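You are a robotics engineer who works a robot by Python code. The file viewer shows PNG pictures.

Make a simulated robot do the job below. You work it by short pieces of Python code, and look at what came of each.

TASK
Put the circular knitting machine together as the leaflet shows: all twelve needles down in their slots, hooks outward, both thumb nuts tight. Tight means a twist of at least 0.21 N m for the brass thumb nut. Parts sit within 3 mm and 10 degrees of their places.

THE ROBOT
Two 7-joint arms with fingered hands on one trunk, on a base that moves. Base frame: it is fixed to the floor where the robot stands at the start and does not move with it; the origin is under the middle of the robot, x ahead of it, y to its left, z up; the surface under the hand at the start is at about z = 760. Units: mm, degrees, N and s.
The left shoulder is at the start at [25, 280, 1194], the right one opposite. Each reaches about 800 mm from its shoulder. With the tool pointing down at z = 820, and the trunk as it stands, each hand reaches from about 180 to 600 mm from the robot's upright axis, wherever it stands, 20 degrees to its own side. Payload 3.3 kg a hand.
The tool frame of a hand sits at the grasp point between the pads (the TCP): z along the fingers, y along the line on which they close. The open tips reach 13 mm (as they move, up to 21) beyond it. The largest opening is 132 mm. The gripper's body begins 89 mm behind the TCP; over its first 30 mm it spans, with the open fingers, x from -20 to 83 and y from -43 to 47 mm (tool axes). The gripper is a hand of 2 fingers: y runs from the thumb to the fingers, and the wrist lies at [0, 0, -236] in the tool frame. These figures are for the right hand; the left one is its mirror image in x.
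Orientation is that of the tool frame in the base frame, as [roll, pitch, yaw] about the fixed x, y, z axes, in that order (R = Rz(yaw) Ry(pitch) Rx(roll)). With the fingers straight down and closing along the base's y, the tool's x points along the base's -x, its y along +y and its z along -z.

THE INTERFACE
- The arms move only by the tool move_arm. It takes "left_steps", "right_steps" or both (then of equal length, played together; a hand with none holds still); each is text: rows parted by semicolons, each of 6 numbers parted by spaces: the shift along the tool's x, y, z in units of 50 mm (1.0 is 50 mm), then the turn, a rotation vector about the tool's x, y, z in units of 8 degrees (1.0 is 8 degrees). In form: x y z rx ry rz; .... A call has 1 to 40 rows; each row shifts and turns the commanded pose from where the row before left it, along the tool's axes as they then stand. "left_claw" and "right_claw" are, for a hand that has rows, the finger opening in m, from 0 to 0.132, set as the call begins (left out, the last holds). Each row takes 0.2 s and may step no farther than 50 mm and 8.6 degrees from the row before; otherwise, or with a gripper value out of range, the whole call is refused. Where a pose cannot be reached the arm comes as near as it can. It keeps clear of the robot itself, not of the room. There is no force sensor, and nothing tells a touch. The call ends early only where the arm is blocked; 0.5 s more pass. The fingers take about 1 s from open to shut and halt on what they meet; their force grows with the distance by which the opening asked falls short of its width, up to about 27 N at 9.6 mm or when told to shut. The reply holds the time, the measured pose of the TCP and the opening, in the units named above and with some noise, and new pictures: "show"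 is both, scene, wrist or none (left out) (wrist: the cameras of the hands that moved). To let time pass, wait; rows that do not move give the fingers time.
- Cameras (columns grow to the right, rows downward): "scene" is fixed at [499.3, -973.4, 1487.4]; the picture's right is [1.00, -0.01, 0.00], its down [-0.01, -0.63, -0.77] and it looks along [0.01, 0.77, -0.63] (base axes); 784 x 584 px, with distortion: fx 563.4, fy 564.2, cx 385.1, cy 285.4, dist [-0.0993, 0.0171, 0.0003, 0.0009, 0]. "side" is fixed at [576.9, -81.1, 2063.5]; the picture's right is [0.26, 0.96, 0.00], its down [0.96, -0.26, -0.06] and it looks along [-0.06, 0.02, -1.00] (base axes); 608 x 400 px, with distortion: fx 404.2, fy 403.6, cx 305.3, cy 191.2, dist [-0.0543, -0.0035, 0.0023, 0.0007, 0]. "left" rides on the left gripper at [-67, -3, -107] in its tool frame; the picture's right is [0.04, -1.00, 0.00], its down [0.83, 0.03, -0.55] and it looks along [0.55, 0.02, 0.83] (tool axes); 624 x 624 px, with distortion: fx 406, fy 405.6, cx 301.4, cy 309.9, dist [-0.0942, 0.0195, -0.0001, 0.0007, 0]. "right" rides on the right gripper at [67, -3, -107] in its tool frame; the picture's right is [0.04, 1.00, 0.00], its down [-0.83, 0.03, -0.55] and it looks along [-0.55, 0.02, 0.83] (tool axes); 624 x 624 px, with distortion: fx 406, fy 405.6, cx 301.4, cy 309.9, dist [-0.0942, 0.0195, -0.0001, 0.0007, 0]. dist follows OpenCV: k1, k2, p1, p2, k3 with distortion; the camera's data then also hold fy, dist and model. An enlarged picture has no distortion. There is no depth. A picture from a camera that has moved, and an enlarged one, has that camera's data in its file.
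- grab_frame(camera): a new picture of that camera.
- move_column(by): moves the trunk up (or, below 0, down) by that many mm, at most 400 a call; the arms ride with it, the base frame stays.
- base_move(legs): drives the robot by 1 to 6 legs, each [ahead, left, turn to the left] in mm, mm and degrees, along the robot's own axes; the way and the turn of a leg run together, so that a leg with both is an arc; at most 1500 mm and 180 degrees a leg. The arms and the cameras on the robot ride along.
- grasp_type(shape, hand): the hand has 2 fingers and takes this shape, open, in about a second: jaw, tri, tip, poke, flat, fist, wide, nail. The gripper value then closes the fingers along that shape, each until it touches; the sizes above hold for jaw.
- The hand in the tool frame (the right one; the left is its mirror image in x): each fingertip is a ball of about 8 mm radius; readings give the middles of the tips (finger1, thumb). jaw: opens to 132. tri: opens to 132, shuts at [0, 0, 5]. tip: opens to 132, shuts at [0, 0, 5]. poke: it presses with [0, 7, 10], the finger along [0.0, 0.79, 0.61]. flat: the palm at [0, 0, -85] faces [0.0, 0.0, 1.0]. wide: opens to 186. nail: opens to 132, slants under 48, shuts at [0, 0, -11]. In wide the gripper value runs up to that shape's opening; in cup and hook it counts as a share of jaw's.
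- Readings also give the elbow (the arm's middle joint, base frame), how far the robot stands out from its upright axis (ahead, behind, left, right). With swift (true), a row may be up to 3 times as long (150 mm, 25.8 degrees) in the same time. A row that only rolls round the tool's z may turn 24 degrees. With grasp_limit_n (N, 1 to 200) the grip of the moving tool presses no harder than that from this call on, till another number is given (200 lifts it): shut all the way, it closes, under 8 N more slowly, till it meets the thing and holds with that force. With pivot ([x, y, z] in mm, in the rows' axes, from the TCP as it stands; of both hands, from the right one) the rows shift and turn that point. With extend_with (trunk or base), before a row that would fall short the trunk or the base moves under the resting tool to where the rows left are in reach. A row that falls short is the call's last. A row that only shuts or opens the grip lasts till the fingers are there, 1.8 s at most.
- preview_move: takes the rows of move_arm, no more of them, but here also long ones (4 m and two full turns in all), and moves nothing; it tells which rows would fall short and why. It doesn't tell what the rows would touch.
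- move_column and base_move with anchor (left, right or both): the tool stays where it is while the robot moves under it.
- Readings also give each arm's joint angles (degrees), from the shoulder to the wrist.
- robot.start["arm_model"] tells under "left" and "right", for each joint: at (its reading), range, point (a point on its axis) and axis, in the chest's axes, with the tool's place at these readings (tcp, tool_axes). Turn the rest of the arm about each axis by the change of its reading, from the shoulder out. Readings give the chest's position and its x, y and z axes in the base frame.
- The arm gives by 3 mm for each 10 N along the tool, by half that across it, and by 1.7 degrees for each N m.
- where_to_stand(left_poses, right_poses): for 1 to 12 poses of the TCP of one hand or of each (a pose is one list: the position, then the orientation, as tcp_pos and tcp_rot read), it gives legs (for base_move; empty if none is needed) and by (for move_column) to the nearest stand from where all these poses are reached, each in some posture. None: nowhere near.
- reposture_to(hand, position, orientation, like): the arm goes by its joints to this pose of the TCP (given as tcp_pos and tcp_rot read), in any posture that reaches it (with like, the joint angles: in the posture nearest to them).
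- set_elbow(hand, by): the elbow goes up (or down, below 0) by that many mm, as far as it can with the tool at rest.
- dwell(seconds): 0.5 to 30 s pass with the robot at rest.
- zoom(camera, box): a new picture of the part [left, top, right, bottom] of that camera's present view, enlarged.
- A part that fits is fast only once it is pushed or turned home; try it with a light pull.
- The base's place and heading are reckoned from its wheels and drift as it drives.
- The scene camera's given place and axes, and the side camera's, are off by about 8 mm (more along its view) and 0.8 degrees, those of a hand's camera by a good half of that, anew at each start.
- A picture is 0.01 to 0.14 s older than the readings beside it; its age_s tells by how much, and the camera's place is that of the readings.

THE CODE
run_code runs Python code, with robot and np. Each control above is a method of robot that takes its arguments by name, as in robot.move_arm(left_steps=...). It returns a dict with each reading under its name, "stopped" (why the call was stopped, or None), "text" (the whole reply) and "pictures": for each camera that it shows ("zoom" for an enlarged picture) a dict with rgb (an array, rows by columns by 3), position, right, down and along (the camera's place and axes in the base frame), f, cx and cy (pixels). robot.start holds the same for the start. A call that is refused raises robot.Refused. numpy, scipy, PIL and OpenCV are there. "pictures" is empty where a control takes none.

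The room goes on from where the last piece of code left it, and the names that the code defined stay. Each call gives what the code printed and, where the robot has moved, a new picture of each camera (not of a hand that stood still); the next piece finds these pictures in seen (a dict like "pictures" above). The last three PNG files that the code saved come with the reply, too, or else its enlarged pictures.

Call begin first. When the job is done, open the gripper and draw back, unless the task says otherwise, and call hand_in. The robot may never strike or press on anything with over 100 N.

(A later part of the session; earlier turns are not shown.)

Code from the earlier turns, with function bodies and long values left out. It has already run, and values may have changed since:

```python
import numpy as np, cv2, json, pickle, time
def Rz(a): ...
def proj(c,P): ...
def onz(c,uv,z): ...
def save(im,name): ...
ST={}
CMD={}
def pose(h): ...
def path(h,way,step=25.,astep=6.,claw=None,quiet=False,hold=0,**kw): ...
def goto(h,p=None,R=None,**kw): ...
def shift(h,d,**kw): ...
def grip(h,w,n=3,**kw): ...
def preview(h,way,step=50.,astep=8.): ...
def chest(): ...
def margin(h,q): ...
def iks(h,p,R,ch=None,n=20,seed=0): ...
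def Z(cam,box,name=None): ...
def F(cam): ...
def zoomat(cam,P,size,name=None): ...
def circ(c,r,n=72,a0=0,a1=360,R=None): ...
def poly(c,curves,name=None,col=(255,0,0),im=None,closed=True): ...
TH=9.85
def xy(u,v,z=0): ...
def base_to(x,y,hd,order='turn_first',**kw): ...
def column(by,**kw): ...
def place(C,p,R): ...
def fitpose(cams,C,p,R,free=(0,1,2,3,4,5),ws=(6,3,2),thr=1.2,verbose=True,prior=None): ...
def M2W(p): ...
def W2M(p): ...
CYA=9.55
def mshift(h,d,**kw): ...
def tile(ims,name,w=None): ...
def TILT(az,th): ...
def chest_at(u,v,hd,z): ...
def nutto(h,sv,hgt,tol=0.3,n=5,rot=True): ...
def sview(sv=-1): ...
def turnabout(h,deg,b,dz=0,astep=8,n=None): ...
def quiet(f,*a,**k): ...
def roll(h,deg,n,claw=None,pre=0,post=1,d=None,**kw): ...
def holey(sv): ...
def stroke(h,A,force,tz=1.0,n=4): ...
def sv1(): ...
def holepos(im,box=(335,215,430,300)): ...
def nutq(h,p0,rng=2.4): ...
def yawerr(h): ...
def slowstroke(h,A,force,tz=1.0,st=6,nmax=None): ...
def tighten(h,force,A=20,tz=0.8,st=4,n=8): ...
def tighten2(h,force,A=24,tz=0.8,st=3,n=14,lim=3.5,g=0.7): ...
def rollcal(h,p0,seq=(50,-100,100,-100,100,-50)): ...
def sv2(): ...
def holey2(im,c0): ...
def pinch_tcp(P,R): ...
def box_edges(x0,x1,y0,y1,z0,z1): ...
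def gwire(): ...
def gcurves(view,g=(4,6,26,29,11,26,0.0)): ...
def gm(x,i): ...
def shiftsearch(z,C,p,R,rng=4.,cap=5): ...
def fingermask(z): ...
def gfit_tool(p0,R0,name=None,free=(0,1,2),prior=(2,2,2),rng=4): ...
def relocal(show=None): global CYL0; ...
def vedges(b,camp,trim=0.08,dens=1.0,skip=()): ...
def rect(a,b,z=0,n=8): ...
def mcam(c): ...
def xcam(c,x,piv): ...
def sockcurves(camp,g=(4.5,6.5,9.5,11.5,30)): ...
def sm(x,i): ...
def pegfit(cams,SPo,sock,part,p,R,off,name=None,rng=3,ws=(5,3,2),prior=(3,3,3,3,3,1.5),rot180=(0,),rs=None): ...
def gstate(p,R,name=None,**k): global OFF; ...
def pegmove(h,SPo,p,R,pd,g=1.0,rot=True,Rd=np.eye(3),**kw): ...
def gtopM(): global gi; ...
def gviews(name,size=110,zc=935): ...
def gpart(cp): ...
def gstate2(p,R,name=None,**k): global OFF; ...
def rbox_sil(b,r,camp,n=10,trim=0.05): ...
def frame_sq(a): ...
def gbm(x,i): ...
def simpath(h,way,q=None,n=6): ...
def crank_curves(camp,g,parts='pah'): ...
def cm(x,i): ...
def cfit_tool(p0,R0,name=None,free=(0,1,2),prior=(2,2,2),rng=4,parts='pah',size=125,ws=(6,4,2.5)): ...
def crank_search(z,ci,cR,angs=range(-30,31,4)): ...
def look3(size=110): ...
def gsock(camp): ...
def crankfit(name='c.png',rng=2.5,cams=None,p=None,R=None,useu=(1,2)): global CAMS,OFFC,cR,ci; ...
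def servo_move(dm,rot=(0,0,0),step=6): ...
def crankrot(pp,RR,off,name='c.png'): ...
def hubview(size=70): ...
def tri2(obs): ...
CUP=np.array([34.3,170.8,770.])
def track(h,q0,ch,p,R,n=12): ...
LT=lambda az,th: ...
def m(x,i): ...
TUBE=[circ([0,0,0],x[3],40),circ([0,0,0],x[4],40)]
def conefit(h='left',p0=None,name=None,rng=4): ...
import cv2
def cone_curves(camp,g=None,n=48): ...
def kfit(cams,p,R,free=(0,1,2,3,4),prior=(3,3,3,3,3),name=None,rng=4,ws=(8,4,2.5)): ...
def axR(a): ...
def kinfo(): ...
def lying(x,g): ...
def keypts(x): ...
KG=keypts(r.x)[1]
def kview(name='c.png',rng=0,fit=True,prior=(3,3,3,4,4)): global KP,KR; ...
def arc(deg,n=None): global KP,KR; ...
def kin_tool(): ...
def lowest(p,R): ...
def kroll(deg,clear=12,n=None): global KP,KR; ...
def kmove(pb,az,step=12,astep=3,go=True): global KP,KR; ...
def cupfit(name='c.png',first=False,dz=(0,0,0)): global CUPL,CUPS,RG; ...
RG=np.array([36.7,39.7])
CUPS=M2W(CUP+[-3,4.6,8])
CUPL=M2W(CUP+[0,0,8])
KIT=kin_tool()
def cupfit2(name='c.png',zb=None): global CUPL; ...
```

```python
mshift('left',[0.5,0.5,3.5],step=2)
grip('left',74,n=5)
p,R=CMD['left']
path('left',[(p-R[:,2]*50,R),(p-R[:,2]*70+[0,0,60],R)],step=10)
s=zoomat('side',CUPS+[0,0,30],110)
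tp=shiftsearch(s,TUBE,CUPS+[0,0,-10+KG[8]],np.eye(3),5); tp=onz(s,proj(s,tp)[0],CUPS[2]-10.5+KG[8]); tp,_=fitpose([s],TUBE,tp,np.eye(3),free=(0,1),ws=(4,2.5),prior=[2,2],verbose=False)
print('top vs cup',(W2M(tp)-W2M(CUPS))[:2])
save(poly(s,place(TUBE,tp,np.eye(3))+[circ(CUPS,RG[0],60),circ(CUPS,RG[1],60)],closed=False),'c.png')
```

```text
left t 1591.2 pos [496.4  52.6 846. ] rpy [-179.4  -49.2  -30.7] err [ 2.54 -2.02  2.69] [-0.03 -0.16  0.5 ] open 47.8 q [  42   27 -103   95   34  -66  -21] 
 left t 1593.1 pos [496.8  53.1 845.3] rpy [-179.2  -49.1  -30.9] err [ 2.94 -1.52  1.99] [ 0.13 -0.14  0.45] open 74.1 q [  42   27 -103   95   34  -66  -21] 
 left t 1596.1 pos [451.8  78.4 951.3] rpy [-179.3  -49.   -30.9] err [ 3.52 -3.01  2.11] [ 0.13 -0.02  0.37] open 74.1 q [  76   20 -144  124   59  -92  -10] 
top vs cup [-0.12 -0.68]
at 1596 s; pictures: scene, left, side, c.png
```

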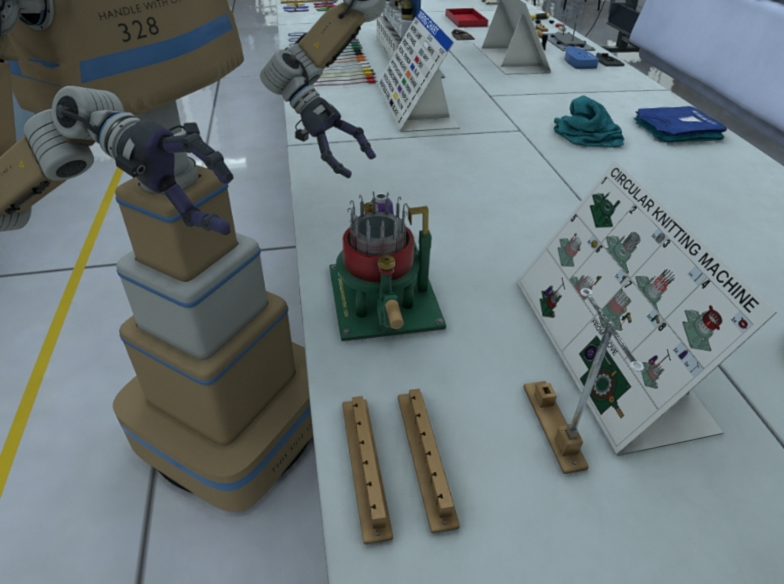

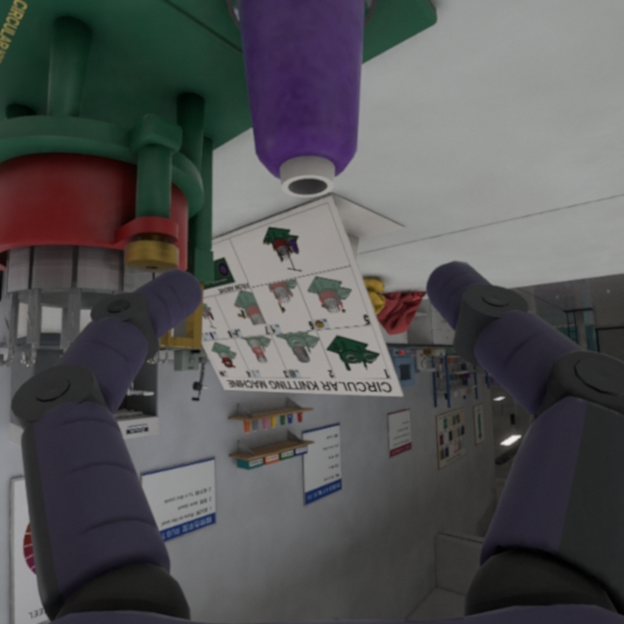

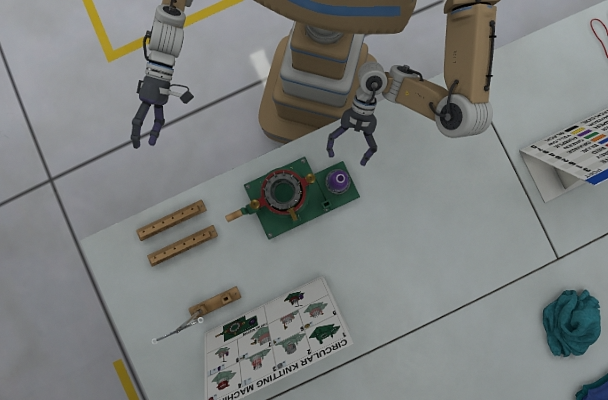

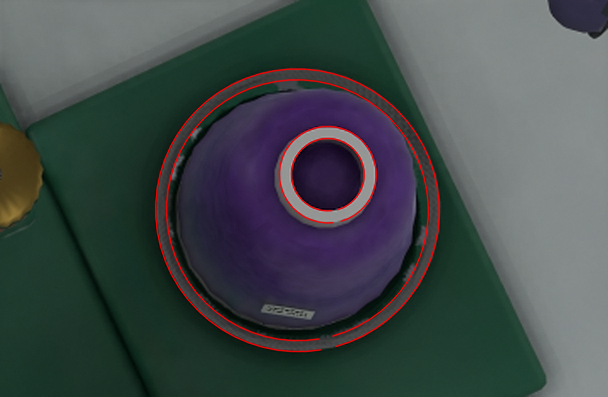

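```python
Rl=Rz(ST['robot x, y, heading'][2])
b=np.r_[ST['robot x, y, heading'][:2],0]
p,R=CMD['left']
way=[(b+Rl@[440,250,1060],R),(b+Rl@[400,330,1100],TILT(ST['robot x, y, heading'][2],35))]
simpath('left',way); t=preview('left',way); print(t)
if 'every row' in t: path('left',way)
ch=chest_at(40,-330,-1,1317)
MP=xy(685-8,-604,955)
for az in (0,-20,-30):
  for th in (50,60):
    r=track('right',ST['right_joint angles'],ch,MP,TILT(CYA+az,th),n=24); print(az,th,np.round(r[0]),np.round(r[1:],2),margin('right',r[0]).min().round())
    for st in [(20,130,-1),(-20,180,-10),(0,200,-20)]:
        r2=track('right',r[0],chest_at(*st,1317),M2W([85.5,105,955]),TILT(CYA+az,th)); print('    ',st,np.round(r2[0]),np.round(r2[1:],2),margin('right',r2[0]).min().round())
```

```text
[ 546.   40. 1060.] [  62   44 -103  136   84  -93  -75] 0.0 elbow [ 517.  346. 1202.]
    [ 567.  127. 1100.] [  49   54  -63  141   84 -115 -102] 40.2 elbow [ 506.  407. 1199.]
left hand would fall short: row 5 (row 5: joint 5, 6 at its end (1 is at the shoulder); short by 26.0 mm and 4.0 degrees; another posture of the arm reaches the last pose; with extend_with the robot looks for a place from which the rows are in reach)
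left fingertips at the last pose, as now bent (base frame): [[519.0, 180.0, 1097.0], [564.0, 258.0, 1098.0]]
0 50 [ 33. -16.  19.  71.  13. -49.  57.] [0. 0.] 7.0
     (20, 130, -1) [ 10. -23.   6. 102.  24. -56.  50.] [0.02 0.  ] 0.0
     (-20, 180, -10) [ 26. -22.  13.  79.  12. -53.  54.] [0. 0.] 1.0
     (0, 200, -20) [ 30. -23.   8.  69.   7. -51.  57.] [0.02 0.  ] 0.0
0 60 [ 26. -13.  15.  74.   1. -38.  69.] [0. 0.] 10.0
     (20, 130, -1) [  3. -21.   8. 102.   5. -43.  64.] [0. 0.] 2.0
     (-20, 180, -10) [ 19. -18.  11.  81.  -2. -41.  67.] [0. 0.] 5.0
     (0, 200, -20) [ 24. -20.   8.  71.  -6. -39.  66.] [0. 0.] 3.0
-20 50 [ 39. -22.  13.  60.  40. -32.  59.] [0. 0.] 1.0
     (20, 130, -1) [ 15. -23. -10.  91.  57. -41.  53.] [0.02 0.  ] 0.0
     (-20, 180, -10) [ 29. -23.  -3.  70.  42. -40.  62.] [0.02 0.  ] 0.0
     (0, 200, -20) [ 32. -23. -12.  61.  35. -41.  71.] [0.02 0.  ] 0.0
-20 60 [ 32. -22.  11.  63.  32. -22.  65.] [0. 0.] 1.0
     (20, 130, -1) [  8. -23. -10.  92.  45. -28.  61.] [0.02 0.  ] 0.0
     (-20, 180, -10) [ 22. -23.  -3.  73.  33. -27.  66.] [0.02 0.  ] 0.0
     (0, 200, -20) [ 25. -23. -11.  64.  29. -28.  72.] [0.02 0.  ] 0.0
-30 50 [ 46. -23.  12.  45.  49. -24.  69.] [0. 0.] 0.0
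     (20, 130, -1) [ 21. -23. -16.  81.  69. -36.  61.] [0.02 0.  ] 0.0
     (-20, 180, -10) [ 34. -23. -11.  59.  53. -36.  72.] [0.02 0.  ] 0.0
     (0, 200, -20) [ 38. -23. -22.  49.  45. -40.  85.] [0.02 0.  ] 0.0
-30 60 [ 39. -23.   8.  48.  45. -13.  73.] [0.03 0.  ] 0.0
     (20, 130, -1) [ 14. -23. -17.  81.  60. -23.  68.] [0.02 0.  ] 0.0
     (-20, 180, -10) [ 28. -23. -12.  60.  48. -23.  76.] [0.02 0.  ] 0.0
     (0, 200, -20) [ 32. -23. -23.  51.  44. -26.  86.] [0.02 0.  ] 0.0
at 1596 s; pictures: scene, side
```

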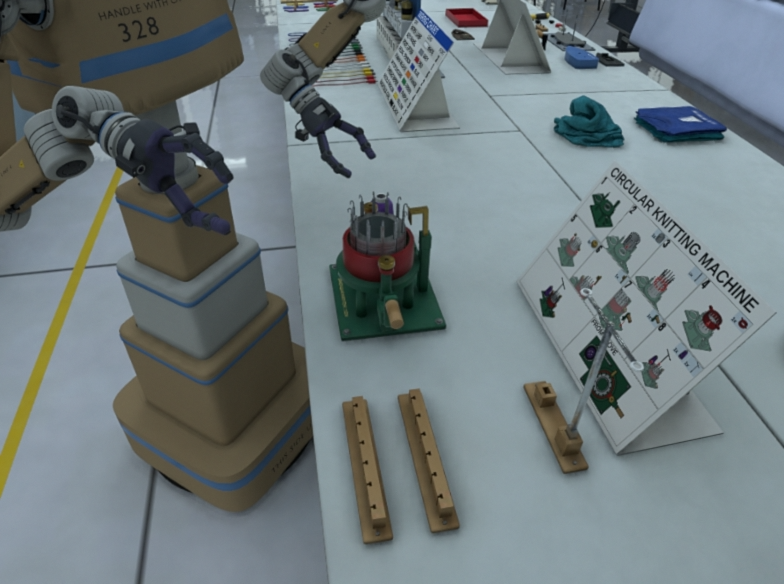

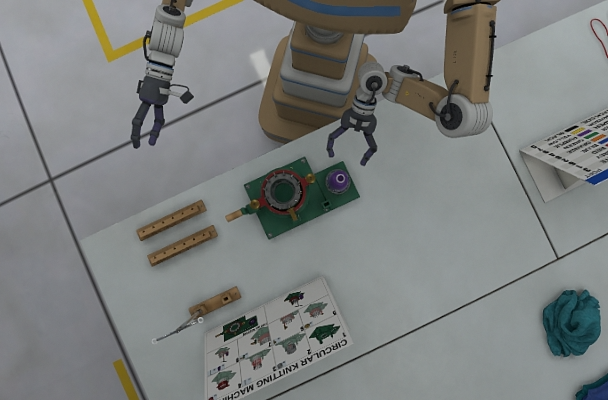

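```python
p,R=CMD['left']
way=[(b+Rl@[480,250,1020],R),(b+Rl@[500,340,1090],R)]
simpath('left',way); t=preview('left',way); print(t)
if 'every row' in t: path('left',way)
for st in [(60,-270,-1),(40,-230,-1),(60,-300,5)]:
  for az,th in [(0,60),(-10,60)]:
    r=track('right',ST['right_joint angles'],chest_at(*st,1317),xy(677,-604,968),TILT(CYA+az,th),n=24); print(st,az,th,np.round(r[0]),np.round(r[1:],2),margin('right',r[0]).min().round(), np.round(iks('right',xy(677,-604,968),TILT(CYA+az,th),ch=chest_at(*st,1317),n=8)[:2]))
```

```text
[ 577.   14. 1020.] [  15   16  -34  122   56  -81 -110] 0.0 elbow [ 360.  323. 1045.]
    [ 650.   70. 1090.] [  22   10   -7  123   53  -97 -132] 0.0 elbow [ 381.  285. 1059.]
every row is in reach
left fingertips at the last pose, as now bent (base frame): [[611.0, 138.0, 1088.0], [656.0, 216.0, 1089.0]]
 left t 1598.7 pos [ 631.6  178.3 1090. ] rpy [-179.5  -48.9  -30.9] err [ 3.19 -1.74  0.  ] [0.07 0.13 0.22] open 74.0 q [  24   16  -14  123   64  -99 -134] 
(60, -270, -1) 0 60 [ 23.  -7.  21.  81. -11. -44.  76.] [0. 0.] 16.0 [[  80.   40. -126.   81.    5.  -37. -156.]]
(60, -270, -1) -10 60 [ 23. -12.  15.  81.  10. -40.  68.] [0. 0.] 11.0 [[  81.   35. -123.   81.   -6.  -48. -144.]]
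(40, -230, -1) 0 60 [ 28.  -1.  25.  72. -16. -41.  79.] [0. 0.] 22.0 [[  79.   41. -125.   72.    5.  -28. -157.]
 [  73.  -22.  109.   72.    8.  -48.  -24.]]
(40, -230, -1) -10 60 [ 28.  -7.  20.  74.   4. -39.  72.] [0. 0.] 16.0 [[  79.   37. -123.   74.   -3.  -40. -148.]]
(60, -300, 5) 0 60 [ 17.  -7.  21.  90.  -7. -46.  78.] [0. 0.] 16.0 [[  80.   46. -126.   90.    7.  -45. -157.]]
(60, -300, 5) -10 60 [ 18. -12.  15.  89.  16. -41.  68.] [0. 0.] 11.0 [[  81.   40. -123.   90.   -8.  -56. -141.]]
at 1599 s; pictures: scene, left, side
```

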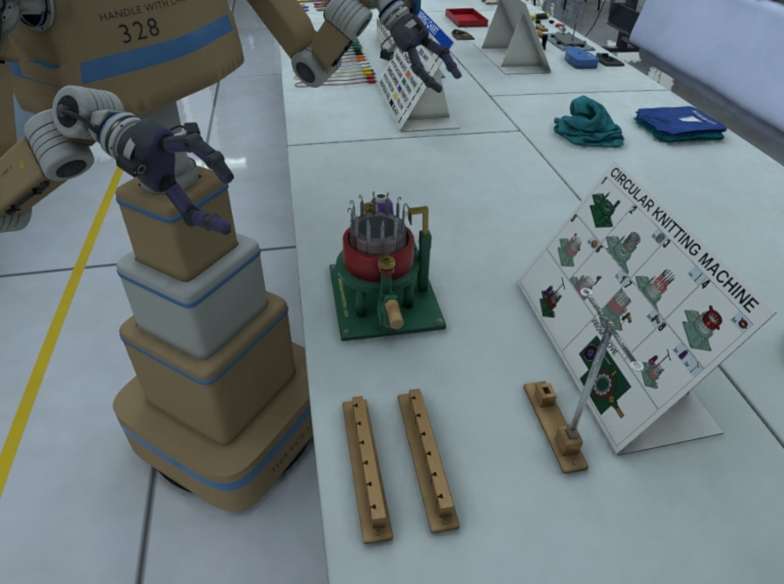

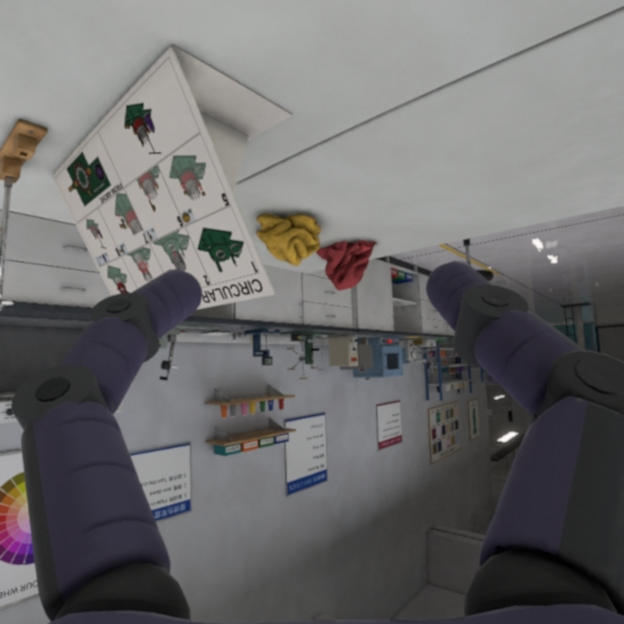

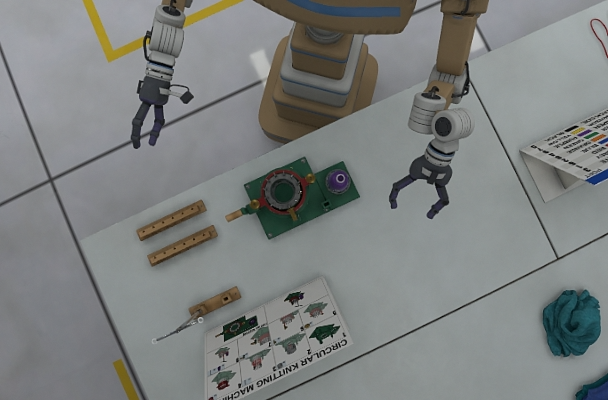

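```python
b=xy(40,-240); base_to(b[0],b[1],TH-1,order='turn_first')
Rm=TILT(CYA-5,60)
way=[(xy(590,-596,1060),Rm)]
simpath('right',way,n=16); t=preview('right',way); print(t)
if 'every row' in t: path('right',way,claw=70)
```

```text
base [82.2, -241.9, 8.3] None [537.0, 298.0, 418.0, 460.0]
    [ 590. -596. 1060.] [ 19 -14  19 111   1 -67  68] 0.0 elbow [ 172. -470. 1053.]
every row is in reach
right fingertips at the last pose, as now bent (base frame): [[691.0, -523.0, 1058.0], [685.0, -446.0, 1058.0]]
 right t 1607.6 pos [ 683.  -484.6 1060.3] rpy [179.8 -60.3   4.7] err [-0.26  1.68  0.3 ] [-0.08 -0.31 -0.02] open 69.9 q [ 16  -6  14 113  -6 -68  83]
at 1608 s; pictures: scene, right, left, side
```

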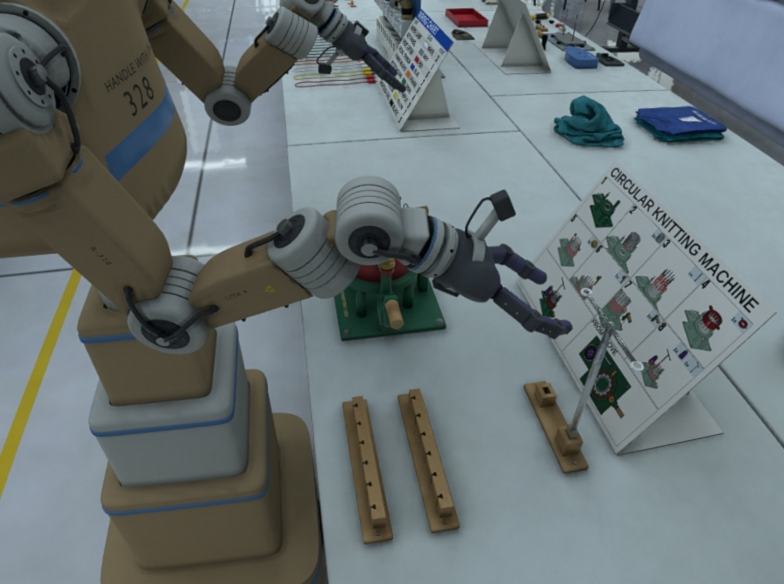

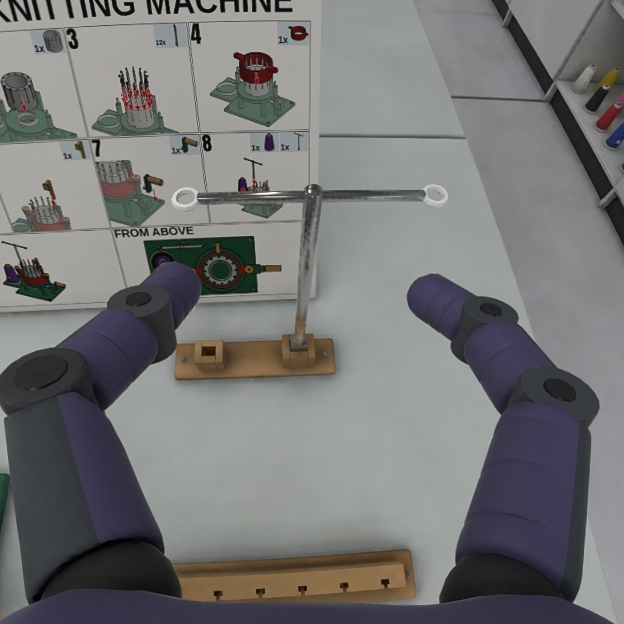

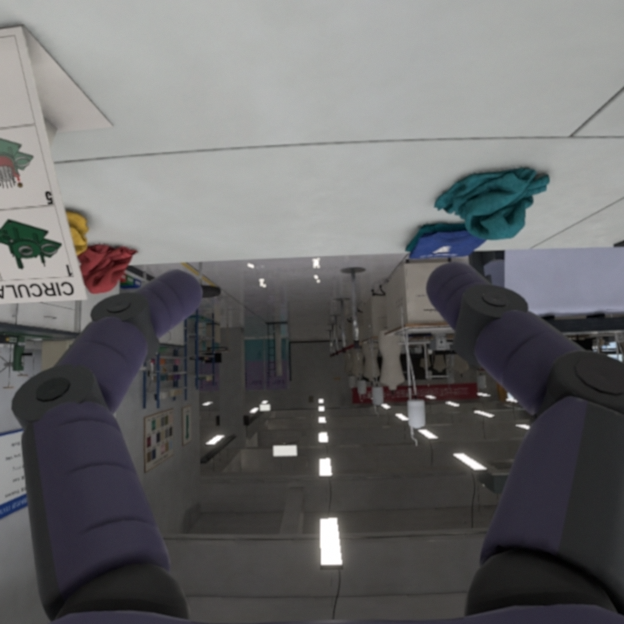

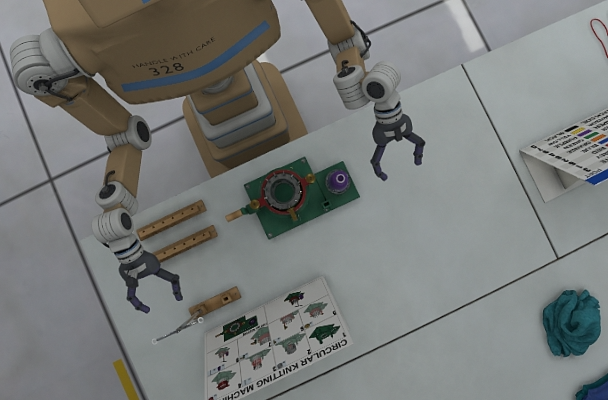

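```python
h1=Z('right',[160,50,460,350]); f1=Z('right',[250,290,354,394]); lf=Z('right',[0,215,104,319]); lf2=Z('right',[205,128,309,232])
tile([h1['rgb'],f1['rgb']],'c.png'); tile([lf['rgb'],lf2['rgb']],'d.png')
```

```text
at 1608 s; pictures: c.png, d.png
```

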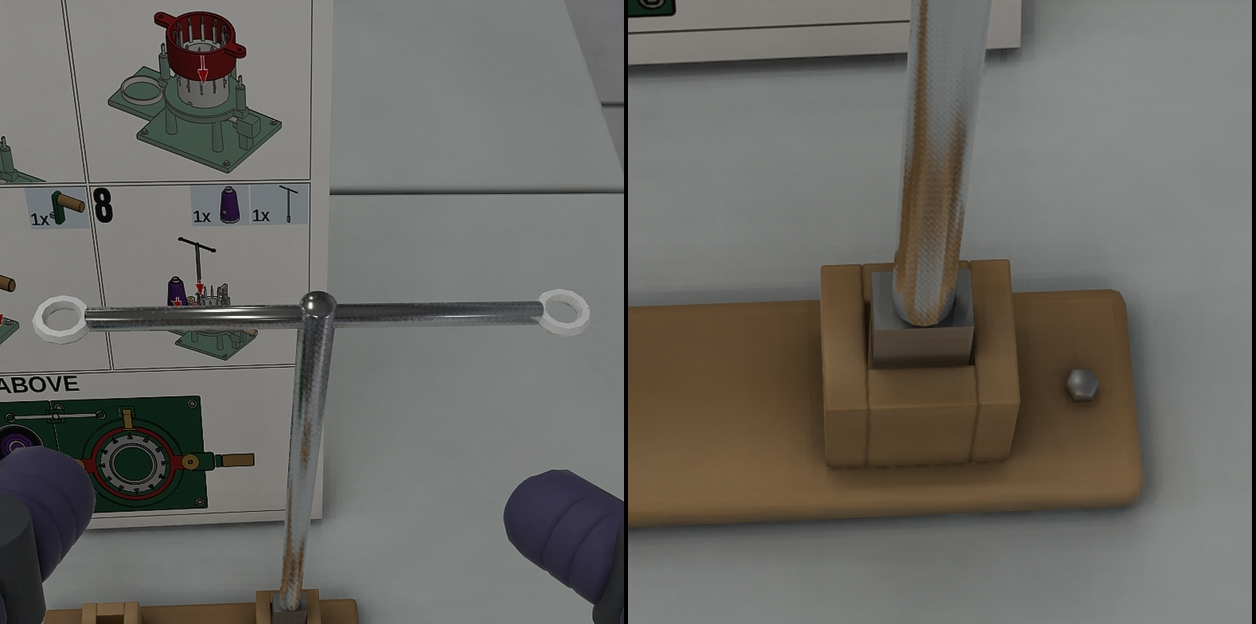

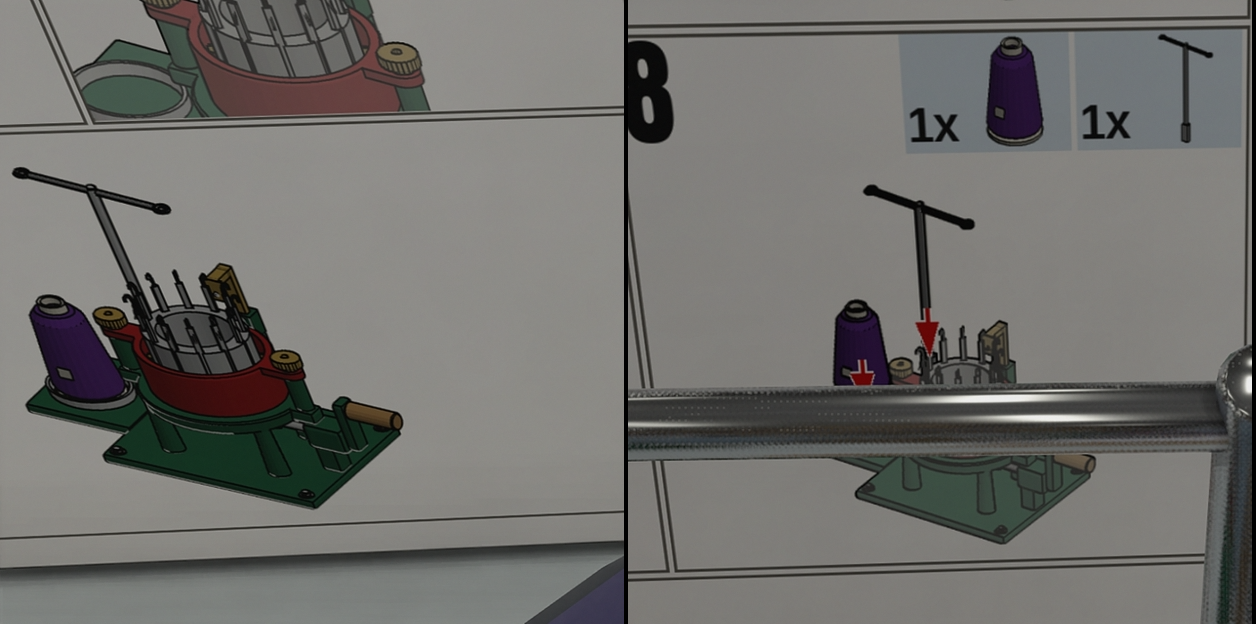

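```python
s=zoomat('side',CUPS+[0,0,30],110)
g=cv2.cvtColor(s['rgb'],cv2.COLOR_RGB2HSV); msk=(g[...,1]<70)&(g[...,2]>95); msk[:290]=0; msk[325:]=0; msk[:,:250]=0; msk[:,330:]=0
yy,xx=np.nonzero(msk); print(len(xx),xx.mean(),yy.mean())
for hz in (25,30,35):
    L=onz(s,np.array([xx.mean(),yy.mean()]),CUPS[2]-10.5+hz); d=W2M(L)-W2M(tp); print(hz,np.hypot(*d[:2]).round(1),np.degrees(np.arctan2(d[1],d[0])).round(1))
Pc=M2W(CUP+[0,0,78])
for a0 in (10,-30,60,100,-80):
    q=track('left',ST['left_joint angles'],chest(),Pc+[0,0,130],TILT(CYA+a0,0),n=20); o=[np.round(q[0]),np.round(q[1],1)]
    q=track('left',q[0],chest(),Pc,TILT(CYA+a0,0)); o+=[np.round(q[0]),np.round(q[1],1)]
    print(a0,*o)
```

```text
244 288.4672131147541 311.8032786885246
25 29.9 -30.6
30 30.3 -31.3
35 30.6 -32.0
10 [  36.   -5.   -7.   86.    0. -115.  -71.] 31.0 [ 29.  -4.  -7.  69.   0. -98. -71.] 0.0
-30 [  36.   -5.   -7.   86.   -0. -115. -111.] 31.0 [  29.   -4.   -7.   69.   -0.  -98. -110.] 0.0
60 [  36.   -5.   -7.   86.    1. -115.  -21.] 31.0 [ 29.  -4.  -7.  69.   0. -98. -21.] 0.0
100 [  37.   -5.   -7.   86.    1. -115.   19.] 31.0 [ 29.  -4.  -7.  69.   1. -98.  19.] 0.0
-80 [  36.   -5.   -6.   86.   -1. -115. -160.] 31.0 [  29.   -4.   -7.   69.   -1.  -98. -160.] 0.0
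at 1608 s; pictures: 3215_zoom.png
```

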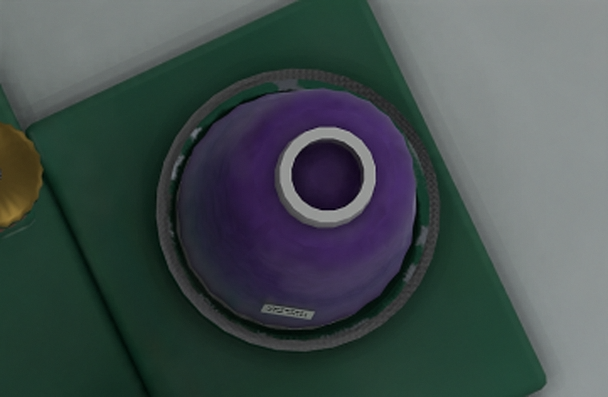

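```python
for cz in (1317,1360,1400):
    ch=(chest()[0]+[0,0,cz-chest()[0][2]],chest()[1])
    q=track('left',ST['left_joint angles'],ch,Pc+[0,0,130],TILT(CYA+95,0),n=20); o=[np.round(q[0]),np.round(q[1],1)]
    q=track('left',q[0],ch,Pc,TILT(CYA+95,0)); o+=[np.round(q[0]),np.round(q[1],1)]; print(cz,*o)
```

```text
1317 [  36.   -5.   -7.   86.    1. -115.   14.] 27.7 [ 29.  -4.  -7.  68.   1. -97.  14.] 0.0
1360 [  34.   -1.  -17.   80.   22. -115.    1.] 0.0 [ 31.  -6.  -9.  56.  19. -87.  -3.] 0.0
1400 [  39.   -1.  -31.   64.   65. -110.  -32.] 0.0 [ 39. -13.   4.  34.  37. -69. -24.] 0.0
at 1608 s; pictures: none, as the robot has not moved
```

```python
column(50)
R0=TILT(CYA+95,0)
way=[(Pc+Rz(CYA)@np.array([30,110,150.]),TILT(CYA+20,15)),(Pc+Rz(CYA)@np.array([10,110,110.]),R0),(Pc+[0,0,110],R0)]
simpath('left',way,n=12); t=preview('left',way); print(t)
if 'every row' in t: path('left',way,claw=76)
```

```text
chest [85.0, -236.9, 1362.0] None
    [529.  69. 998.] [  28    9  -10   92   22 -106  -83] 0.0 elbow [ 227.   71. 1122.]
    [509.  70. 958.] [  37    9  -15   70   48 -111  -33] 0.0 elbow [ 261.   65. 1147.]
    [499. -40. 958.] [  37    1  -29   71   52 -113  -20] 0.0 elbow [ 261.   20. 1145.]
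every row is in reach
left fingertips at the last pose, as now bent (base frame): [[542.0, 56.0, 953.0], [455.0, 34.0, 954.0]]
 left t 1614.3 pos [500.4  45.1 955.9] rpy [179.8  -0.5 104.4] err [ 2.12 -0.42 -2.1 ] [ 0.53 -0.07 -0.15] open 75.3 q [  36    2  -29   74   50 -113  -18]
at 1614 s; pictures: scene, right, left, side
```

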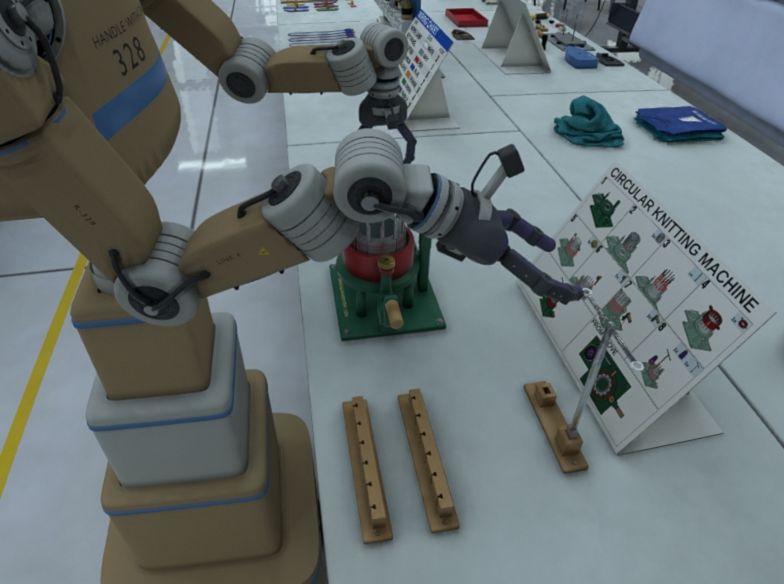

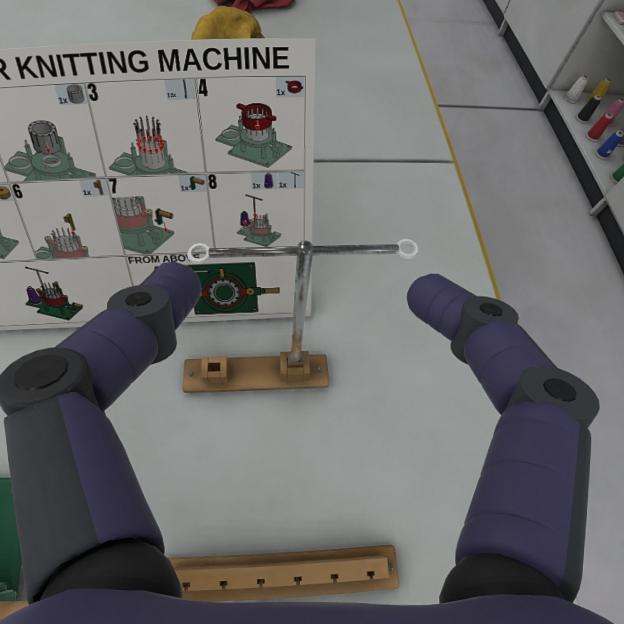

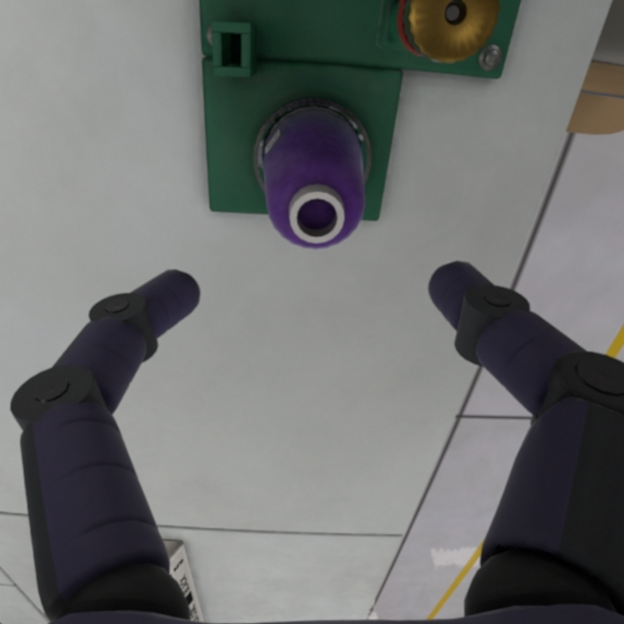

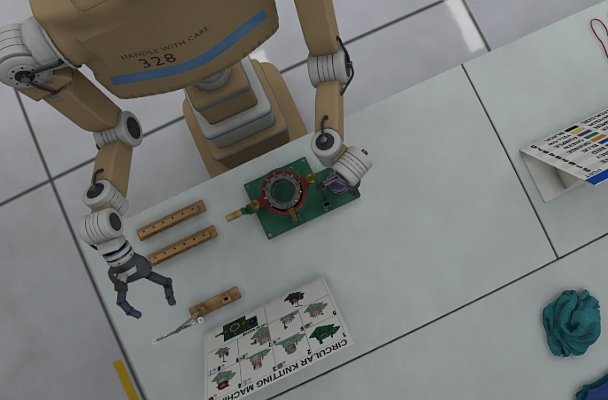

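```python
c0=F('left'); t0=onz(c0,np.array([317,217.]),886); q,z=conefit('left',t0); print(W2M(q))
RC=[circ([0,0,0],RG[0],60),circ([0,0,0],RG[1],60)]
z=zoomat('left',np.r_[q[:2],830],130)
cup,_=fitpose([z],RC,np.r_[q[:2],781.5],np.eye(3),free=(0,1),ws=(6,4,2.5),prior=[2,2],verbose=False); print('cup',W2M(cup))
KP,KR=kfit([z],np.r_[q[:2],770.3],np.eye(3),prior=(2,2,1,0.3,0.3),rng=0); print('cone',W2M(KP),KR[:,2])
save(poly(z,place(RC,cup,np.eye(3))+place(cone_curves(KR.T@(z['position']-KP)),KP,KR),closed=False),'c.png')
goto('left',np.r_[q[:2],895]-[1.5,-0.5,0],R0,step=12)
q,z=conefit('left',q); print(W2M(q))
```

```text
top [498.26  46.02 885.7 ] in tool [ 0.81 -2.09 70.21] [83.   80.    0.23]
[ 34.36 171.29 885.7 ]
cup [ 34.73 171.33 781.5 ]
cone [ 34.75 170.49 774.52] [ 0.   -0.01  1.  ]
 left t 1616.4 pos [498.2  45.8 895. ] rpy [179.8  -0.3 104.4] err [ 1.44 -0.72 -0.  ] [ 0.34 -0.12 -0.15] open 75.3 q [ 32  -5 -18  63  46 -98 -22] 
top [497.14  46.38 884.3 ] in tool [ 0.77 -0.92 10.7 ] [81.   80.    0.24]
[ 33.31 171.84 884.3 ]
at 1616 s; pictures: scene, left, side, c.png
```

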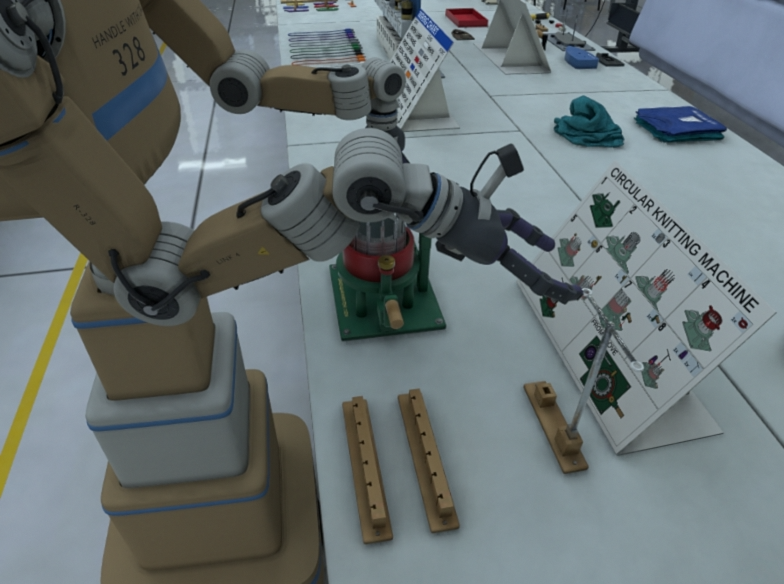

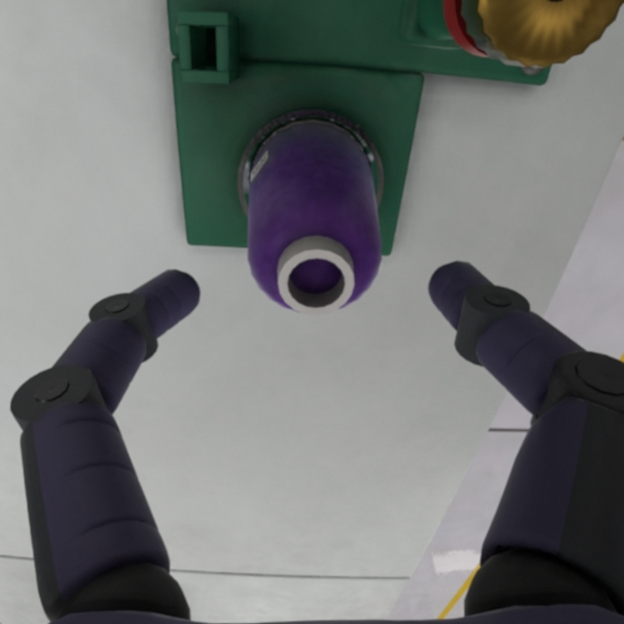

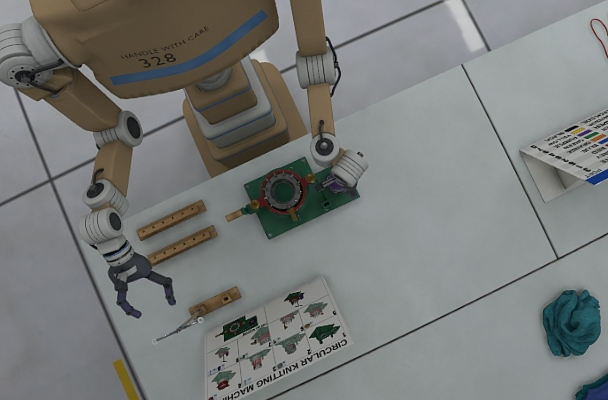

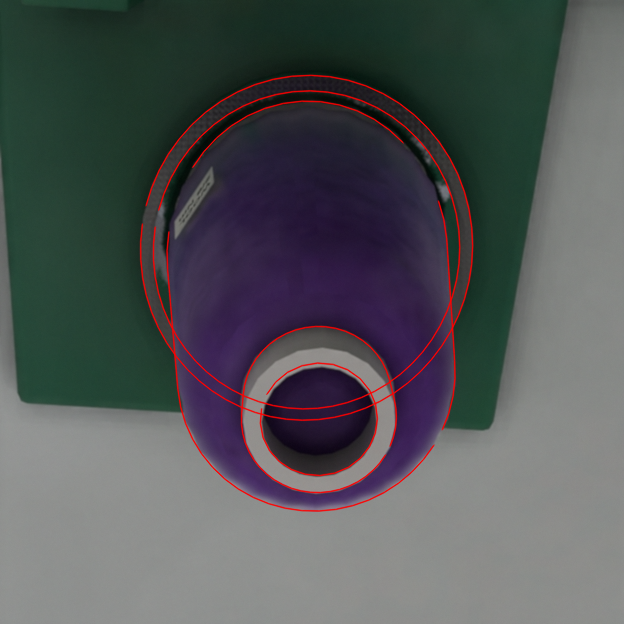

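```python
p,R=CMD['left']
goto('left',np.r_[p[:2],848]+R0@np.array([0.5,-0.5,0]),R0,step=10,claw=68)
q,z=conefit('left',q)
grip('left',0,n=5,grasp_limit_n=3); grip('left',0,n=3,grasp_limit_n=9)
q,z=conefit('left',q)
shift('left',[0,0,4.5],step=2)
q,z=conefit('left',q+[0,0,4]); print(ST['left_fingertips'],ST["left joints allow a turn about the tool's z of"])
```

```text
left t 1617.8 pos [499.3  47.4 848.9] rpy [179.9  -0.3 104.3] err [3.15 0.52 0.9 ] [ 0.32 -0.02 -0.25] open 67.8 q [ 32  -9  -9  53  40 -85 -22] 
top [497.65  44.53 886.31] in tool [ -2.18  -2.25 -37.42] [81.   80.    0.24]
 left t 1619.8 pos [499.5  47.6 849.1] rpy [179.8  -0.3 104.4] err [3.35 0.72 1.1 ] [ 0.34 -0.12 -0.15] open 48.0 q [ 32  -9  -9  53  40 -85 -22] 
 left t 1620.5 pos [499.3  47.5 849.1] rpy [179.9  -0.3 104.4] err [3.15 0.62 1.1 ] [ 0.32 -0.02 -0.15] open 46.7 q [ 32  -9  -9  53  40 -85 -22] 
top [498.69  44.74 886.42] in tool [ -2.33  -1.21 -37.34] [82.   80.    0.25]
 left t 1621.5 pos [498.   47.3 853.2] rpy [179.8  -0.3 104.3] err [1.85 0.42 0.7 ] [ 0.34 -0.12 -0.25] open 46.6 q [ 32  -9 -10  54  41 -86 -22] 
top [497.63  46.26 889.62] in tool [ -0.73  -0.48 -36.43] [82.   80.    0.24]
[[0.7, 31.2, 5.1], [-0.1, -31.8, 5.0]] [330.0, -20.0]
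at 1622 s; pictures: scene, left, side, 3231_zoom.png, 3235_zoom.png, 3238_zoom.png
```

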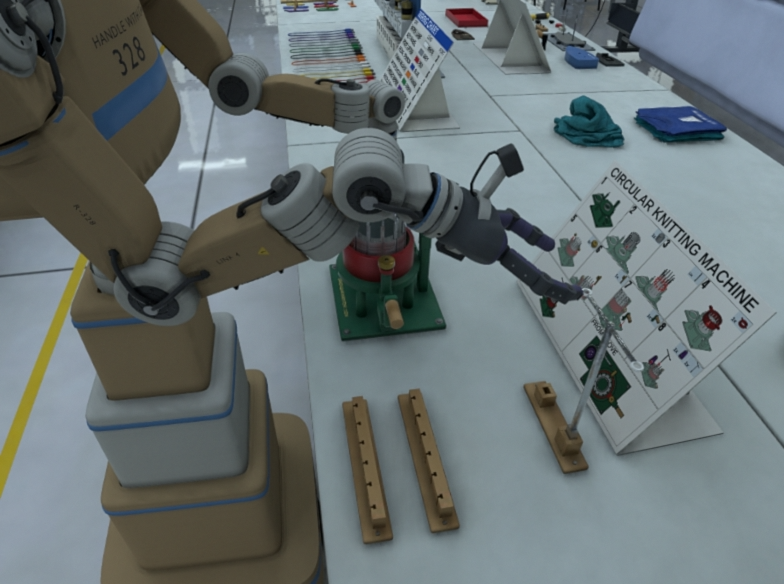

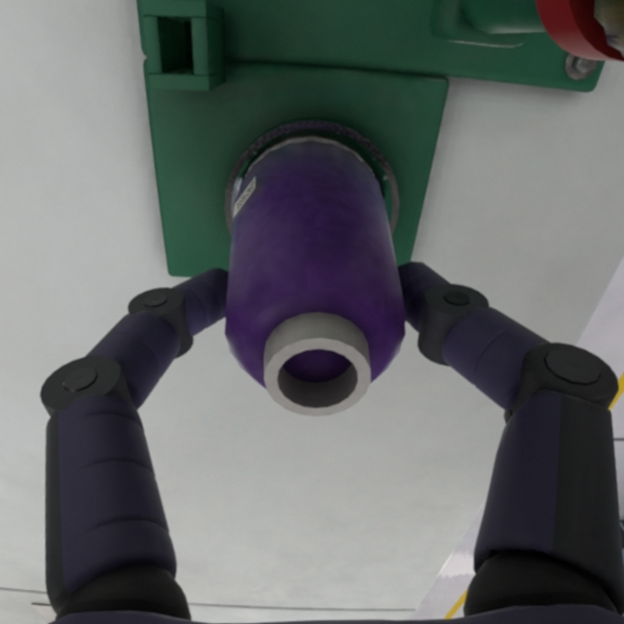

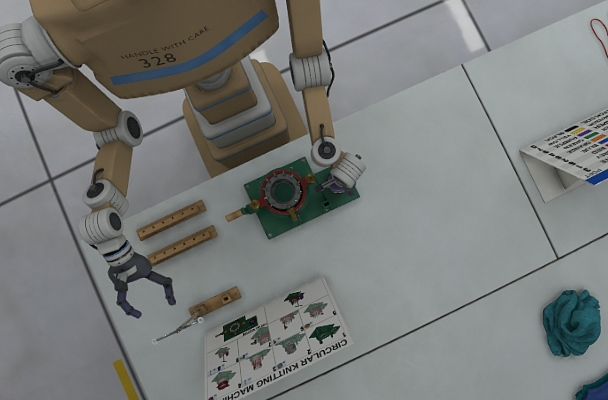

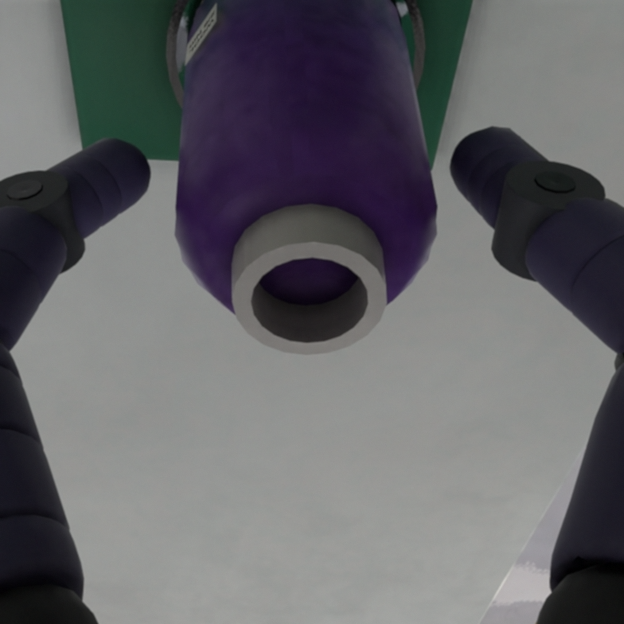

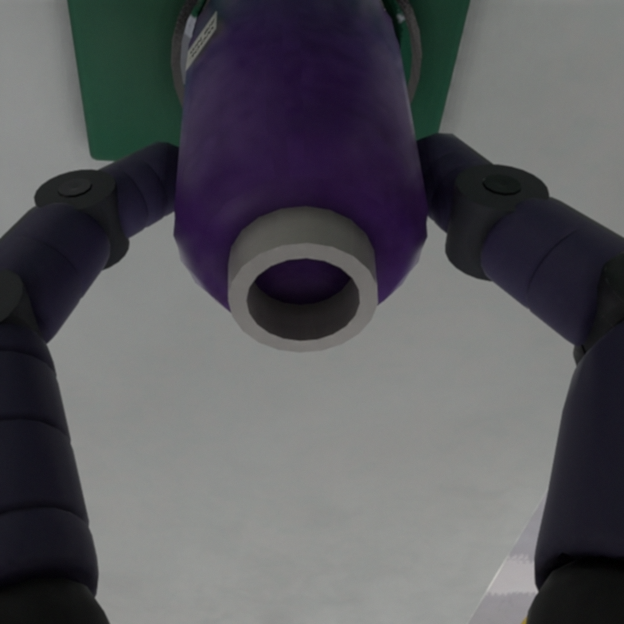

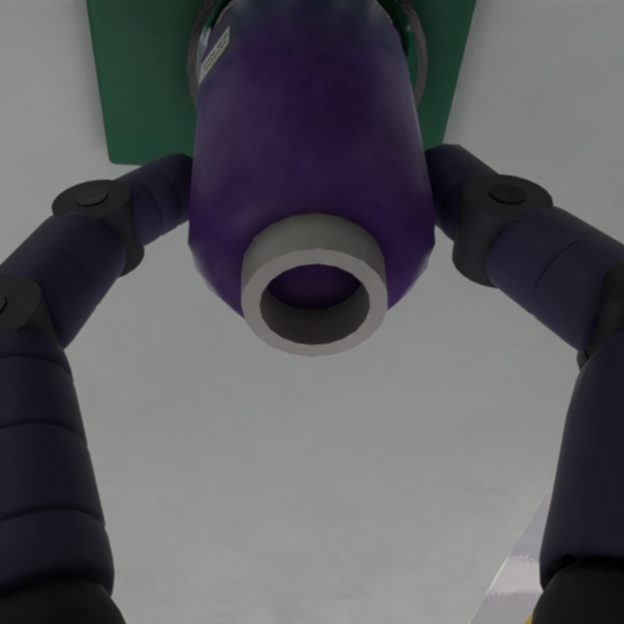

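```python
axp=np.array([-1.2,-0.5,0])
def kturn(deg):
    p,R=CMD['left']; cen=p+R@axp; way=[]
    for s_ in np.linspace(0,1,int(abs(deg)/5)+1)[1:]:
        R2=Rz(-deg*s_)@R; way.append((cen-R2@axp,R2))
    path('left',way,astep=7)
for d in (50,50,49):
    kturn(d); q,z=conefit('left',q)
    if ST['left_opening']<45 or ST['stopped']: break
```

```text
left t 1624.5 pos [496.5  44.9 851.8] rpy [-179.8   -0.3   54.9] err [-0.57 -1.38 -0.7 ] [ 0.36 -0.01  0.35] open 46.6 q [ 29  -5 -10  60  16 -89 -49] 
top [498.13  42.97 888.68] in tool [ -0.44   2.32 -36.89] [81.   80.    0.24]
 left t 1626.9 pos [498.9  46.8 853.2] rpy [-179.8   -0.2    4.4] err [1.7  1.61 0.7 ] [ 0.21 -0.18 -0.15] open 46.6 q [ 29  -3  -6  61 -10 -89 -77] 
top [497.    45.87 888.96] in tool [ -1.84   0.65 -35.77] [80.   80.    0.26]
 left t 1629.1 pos [496.7  45.6 852.2] rpy [-179.6    0.1  -44.4] err [ 0.23  1.21 -0.3 ] [ 0.36 -0.21  0.05] open 46.6 q [  30   -1   -5   58  -29  -88 -110] 
top [495.62  44.88 890.11] in tool [ -0.33   1.01 -37.92] [81.   80.    0.25]
at 1629 s; pictures: scene, left, side, 3242_zoom.png, 3245_zoom.png, 3248_zoom.png
```

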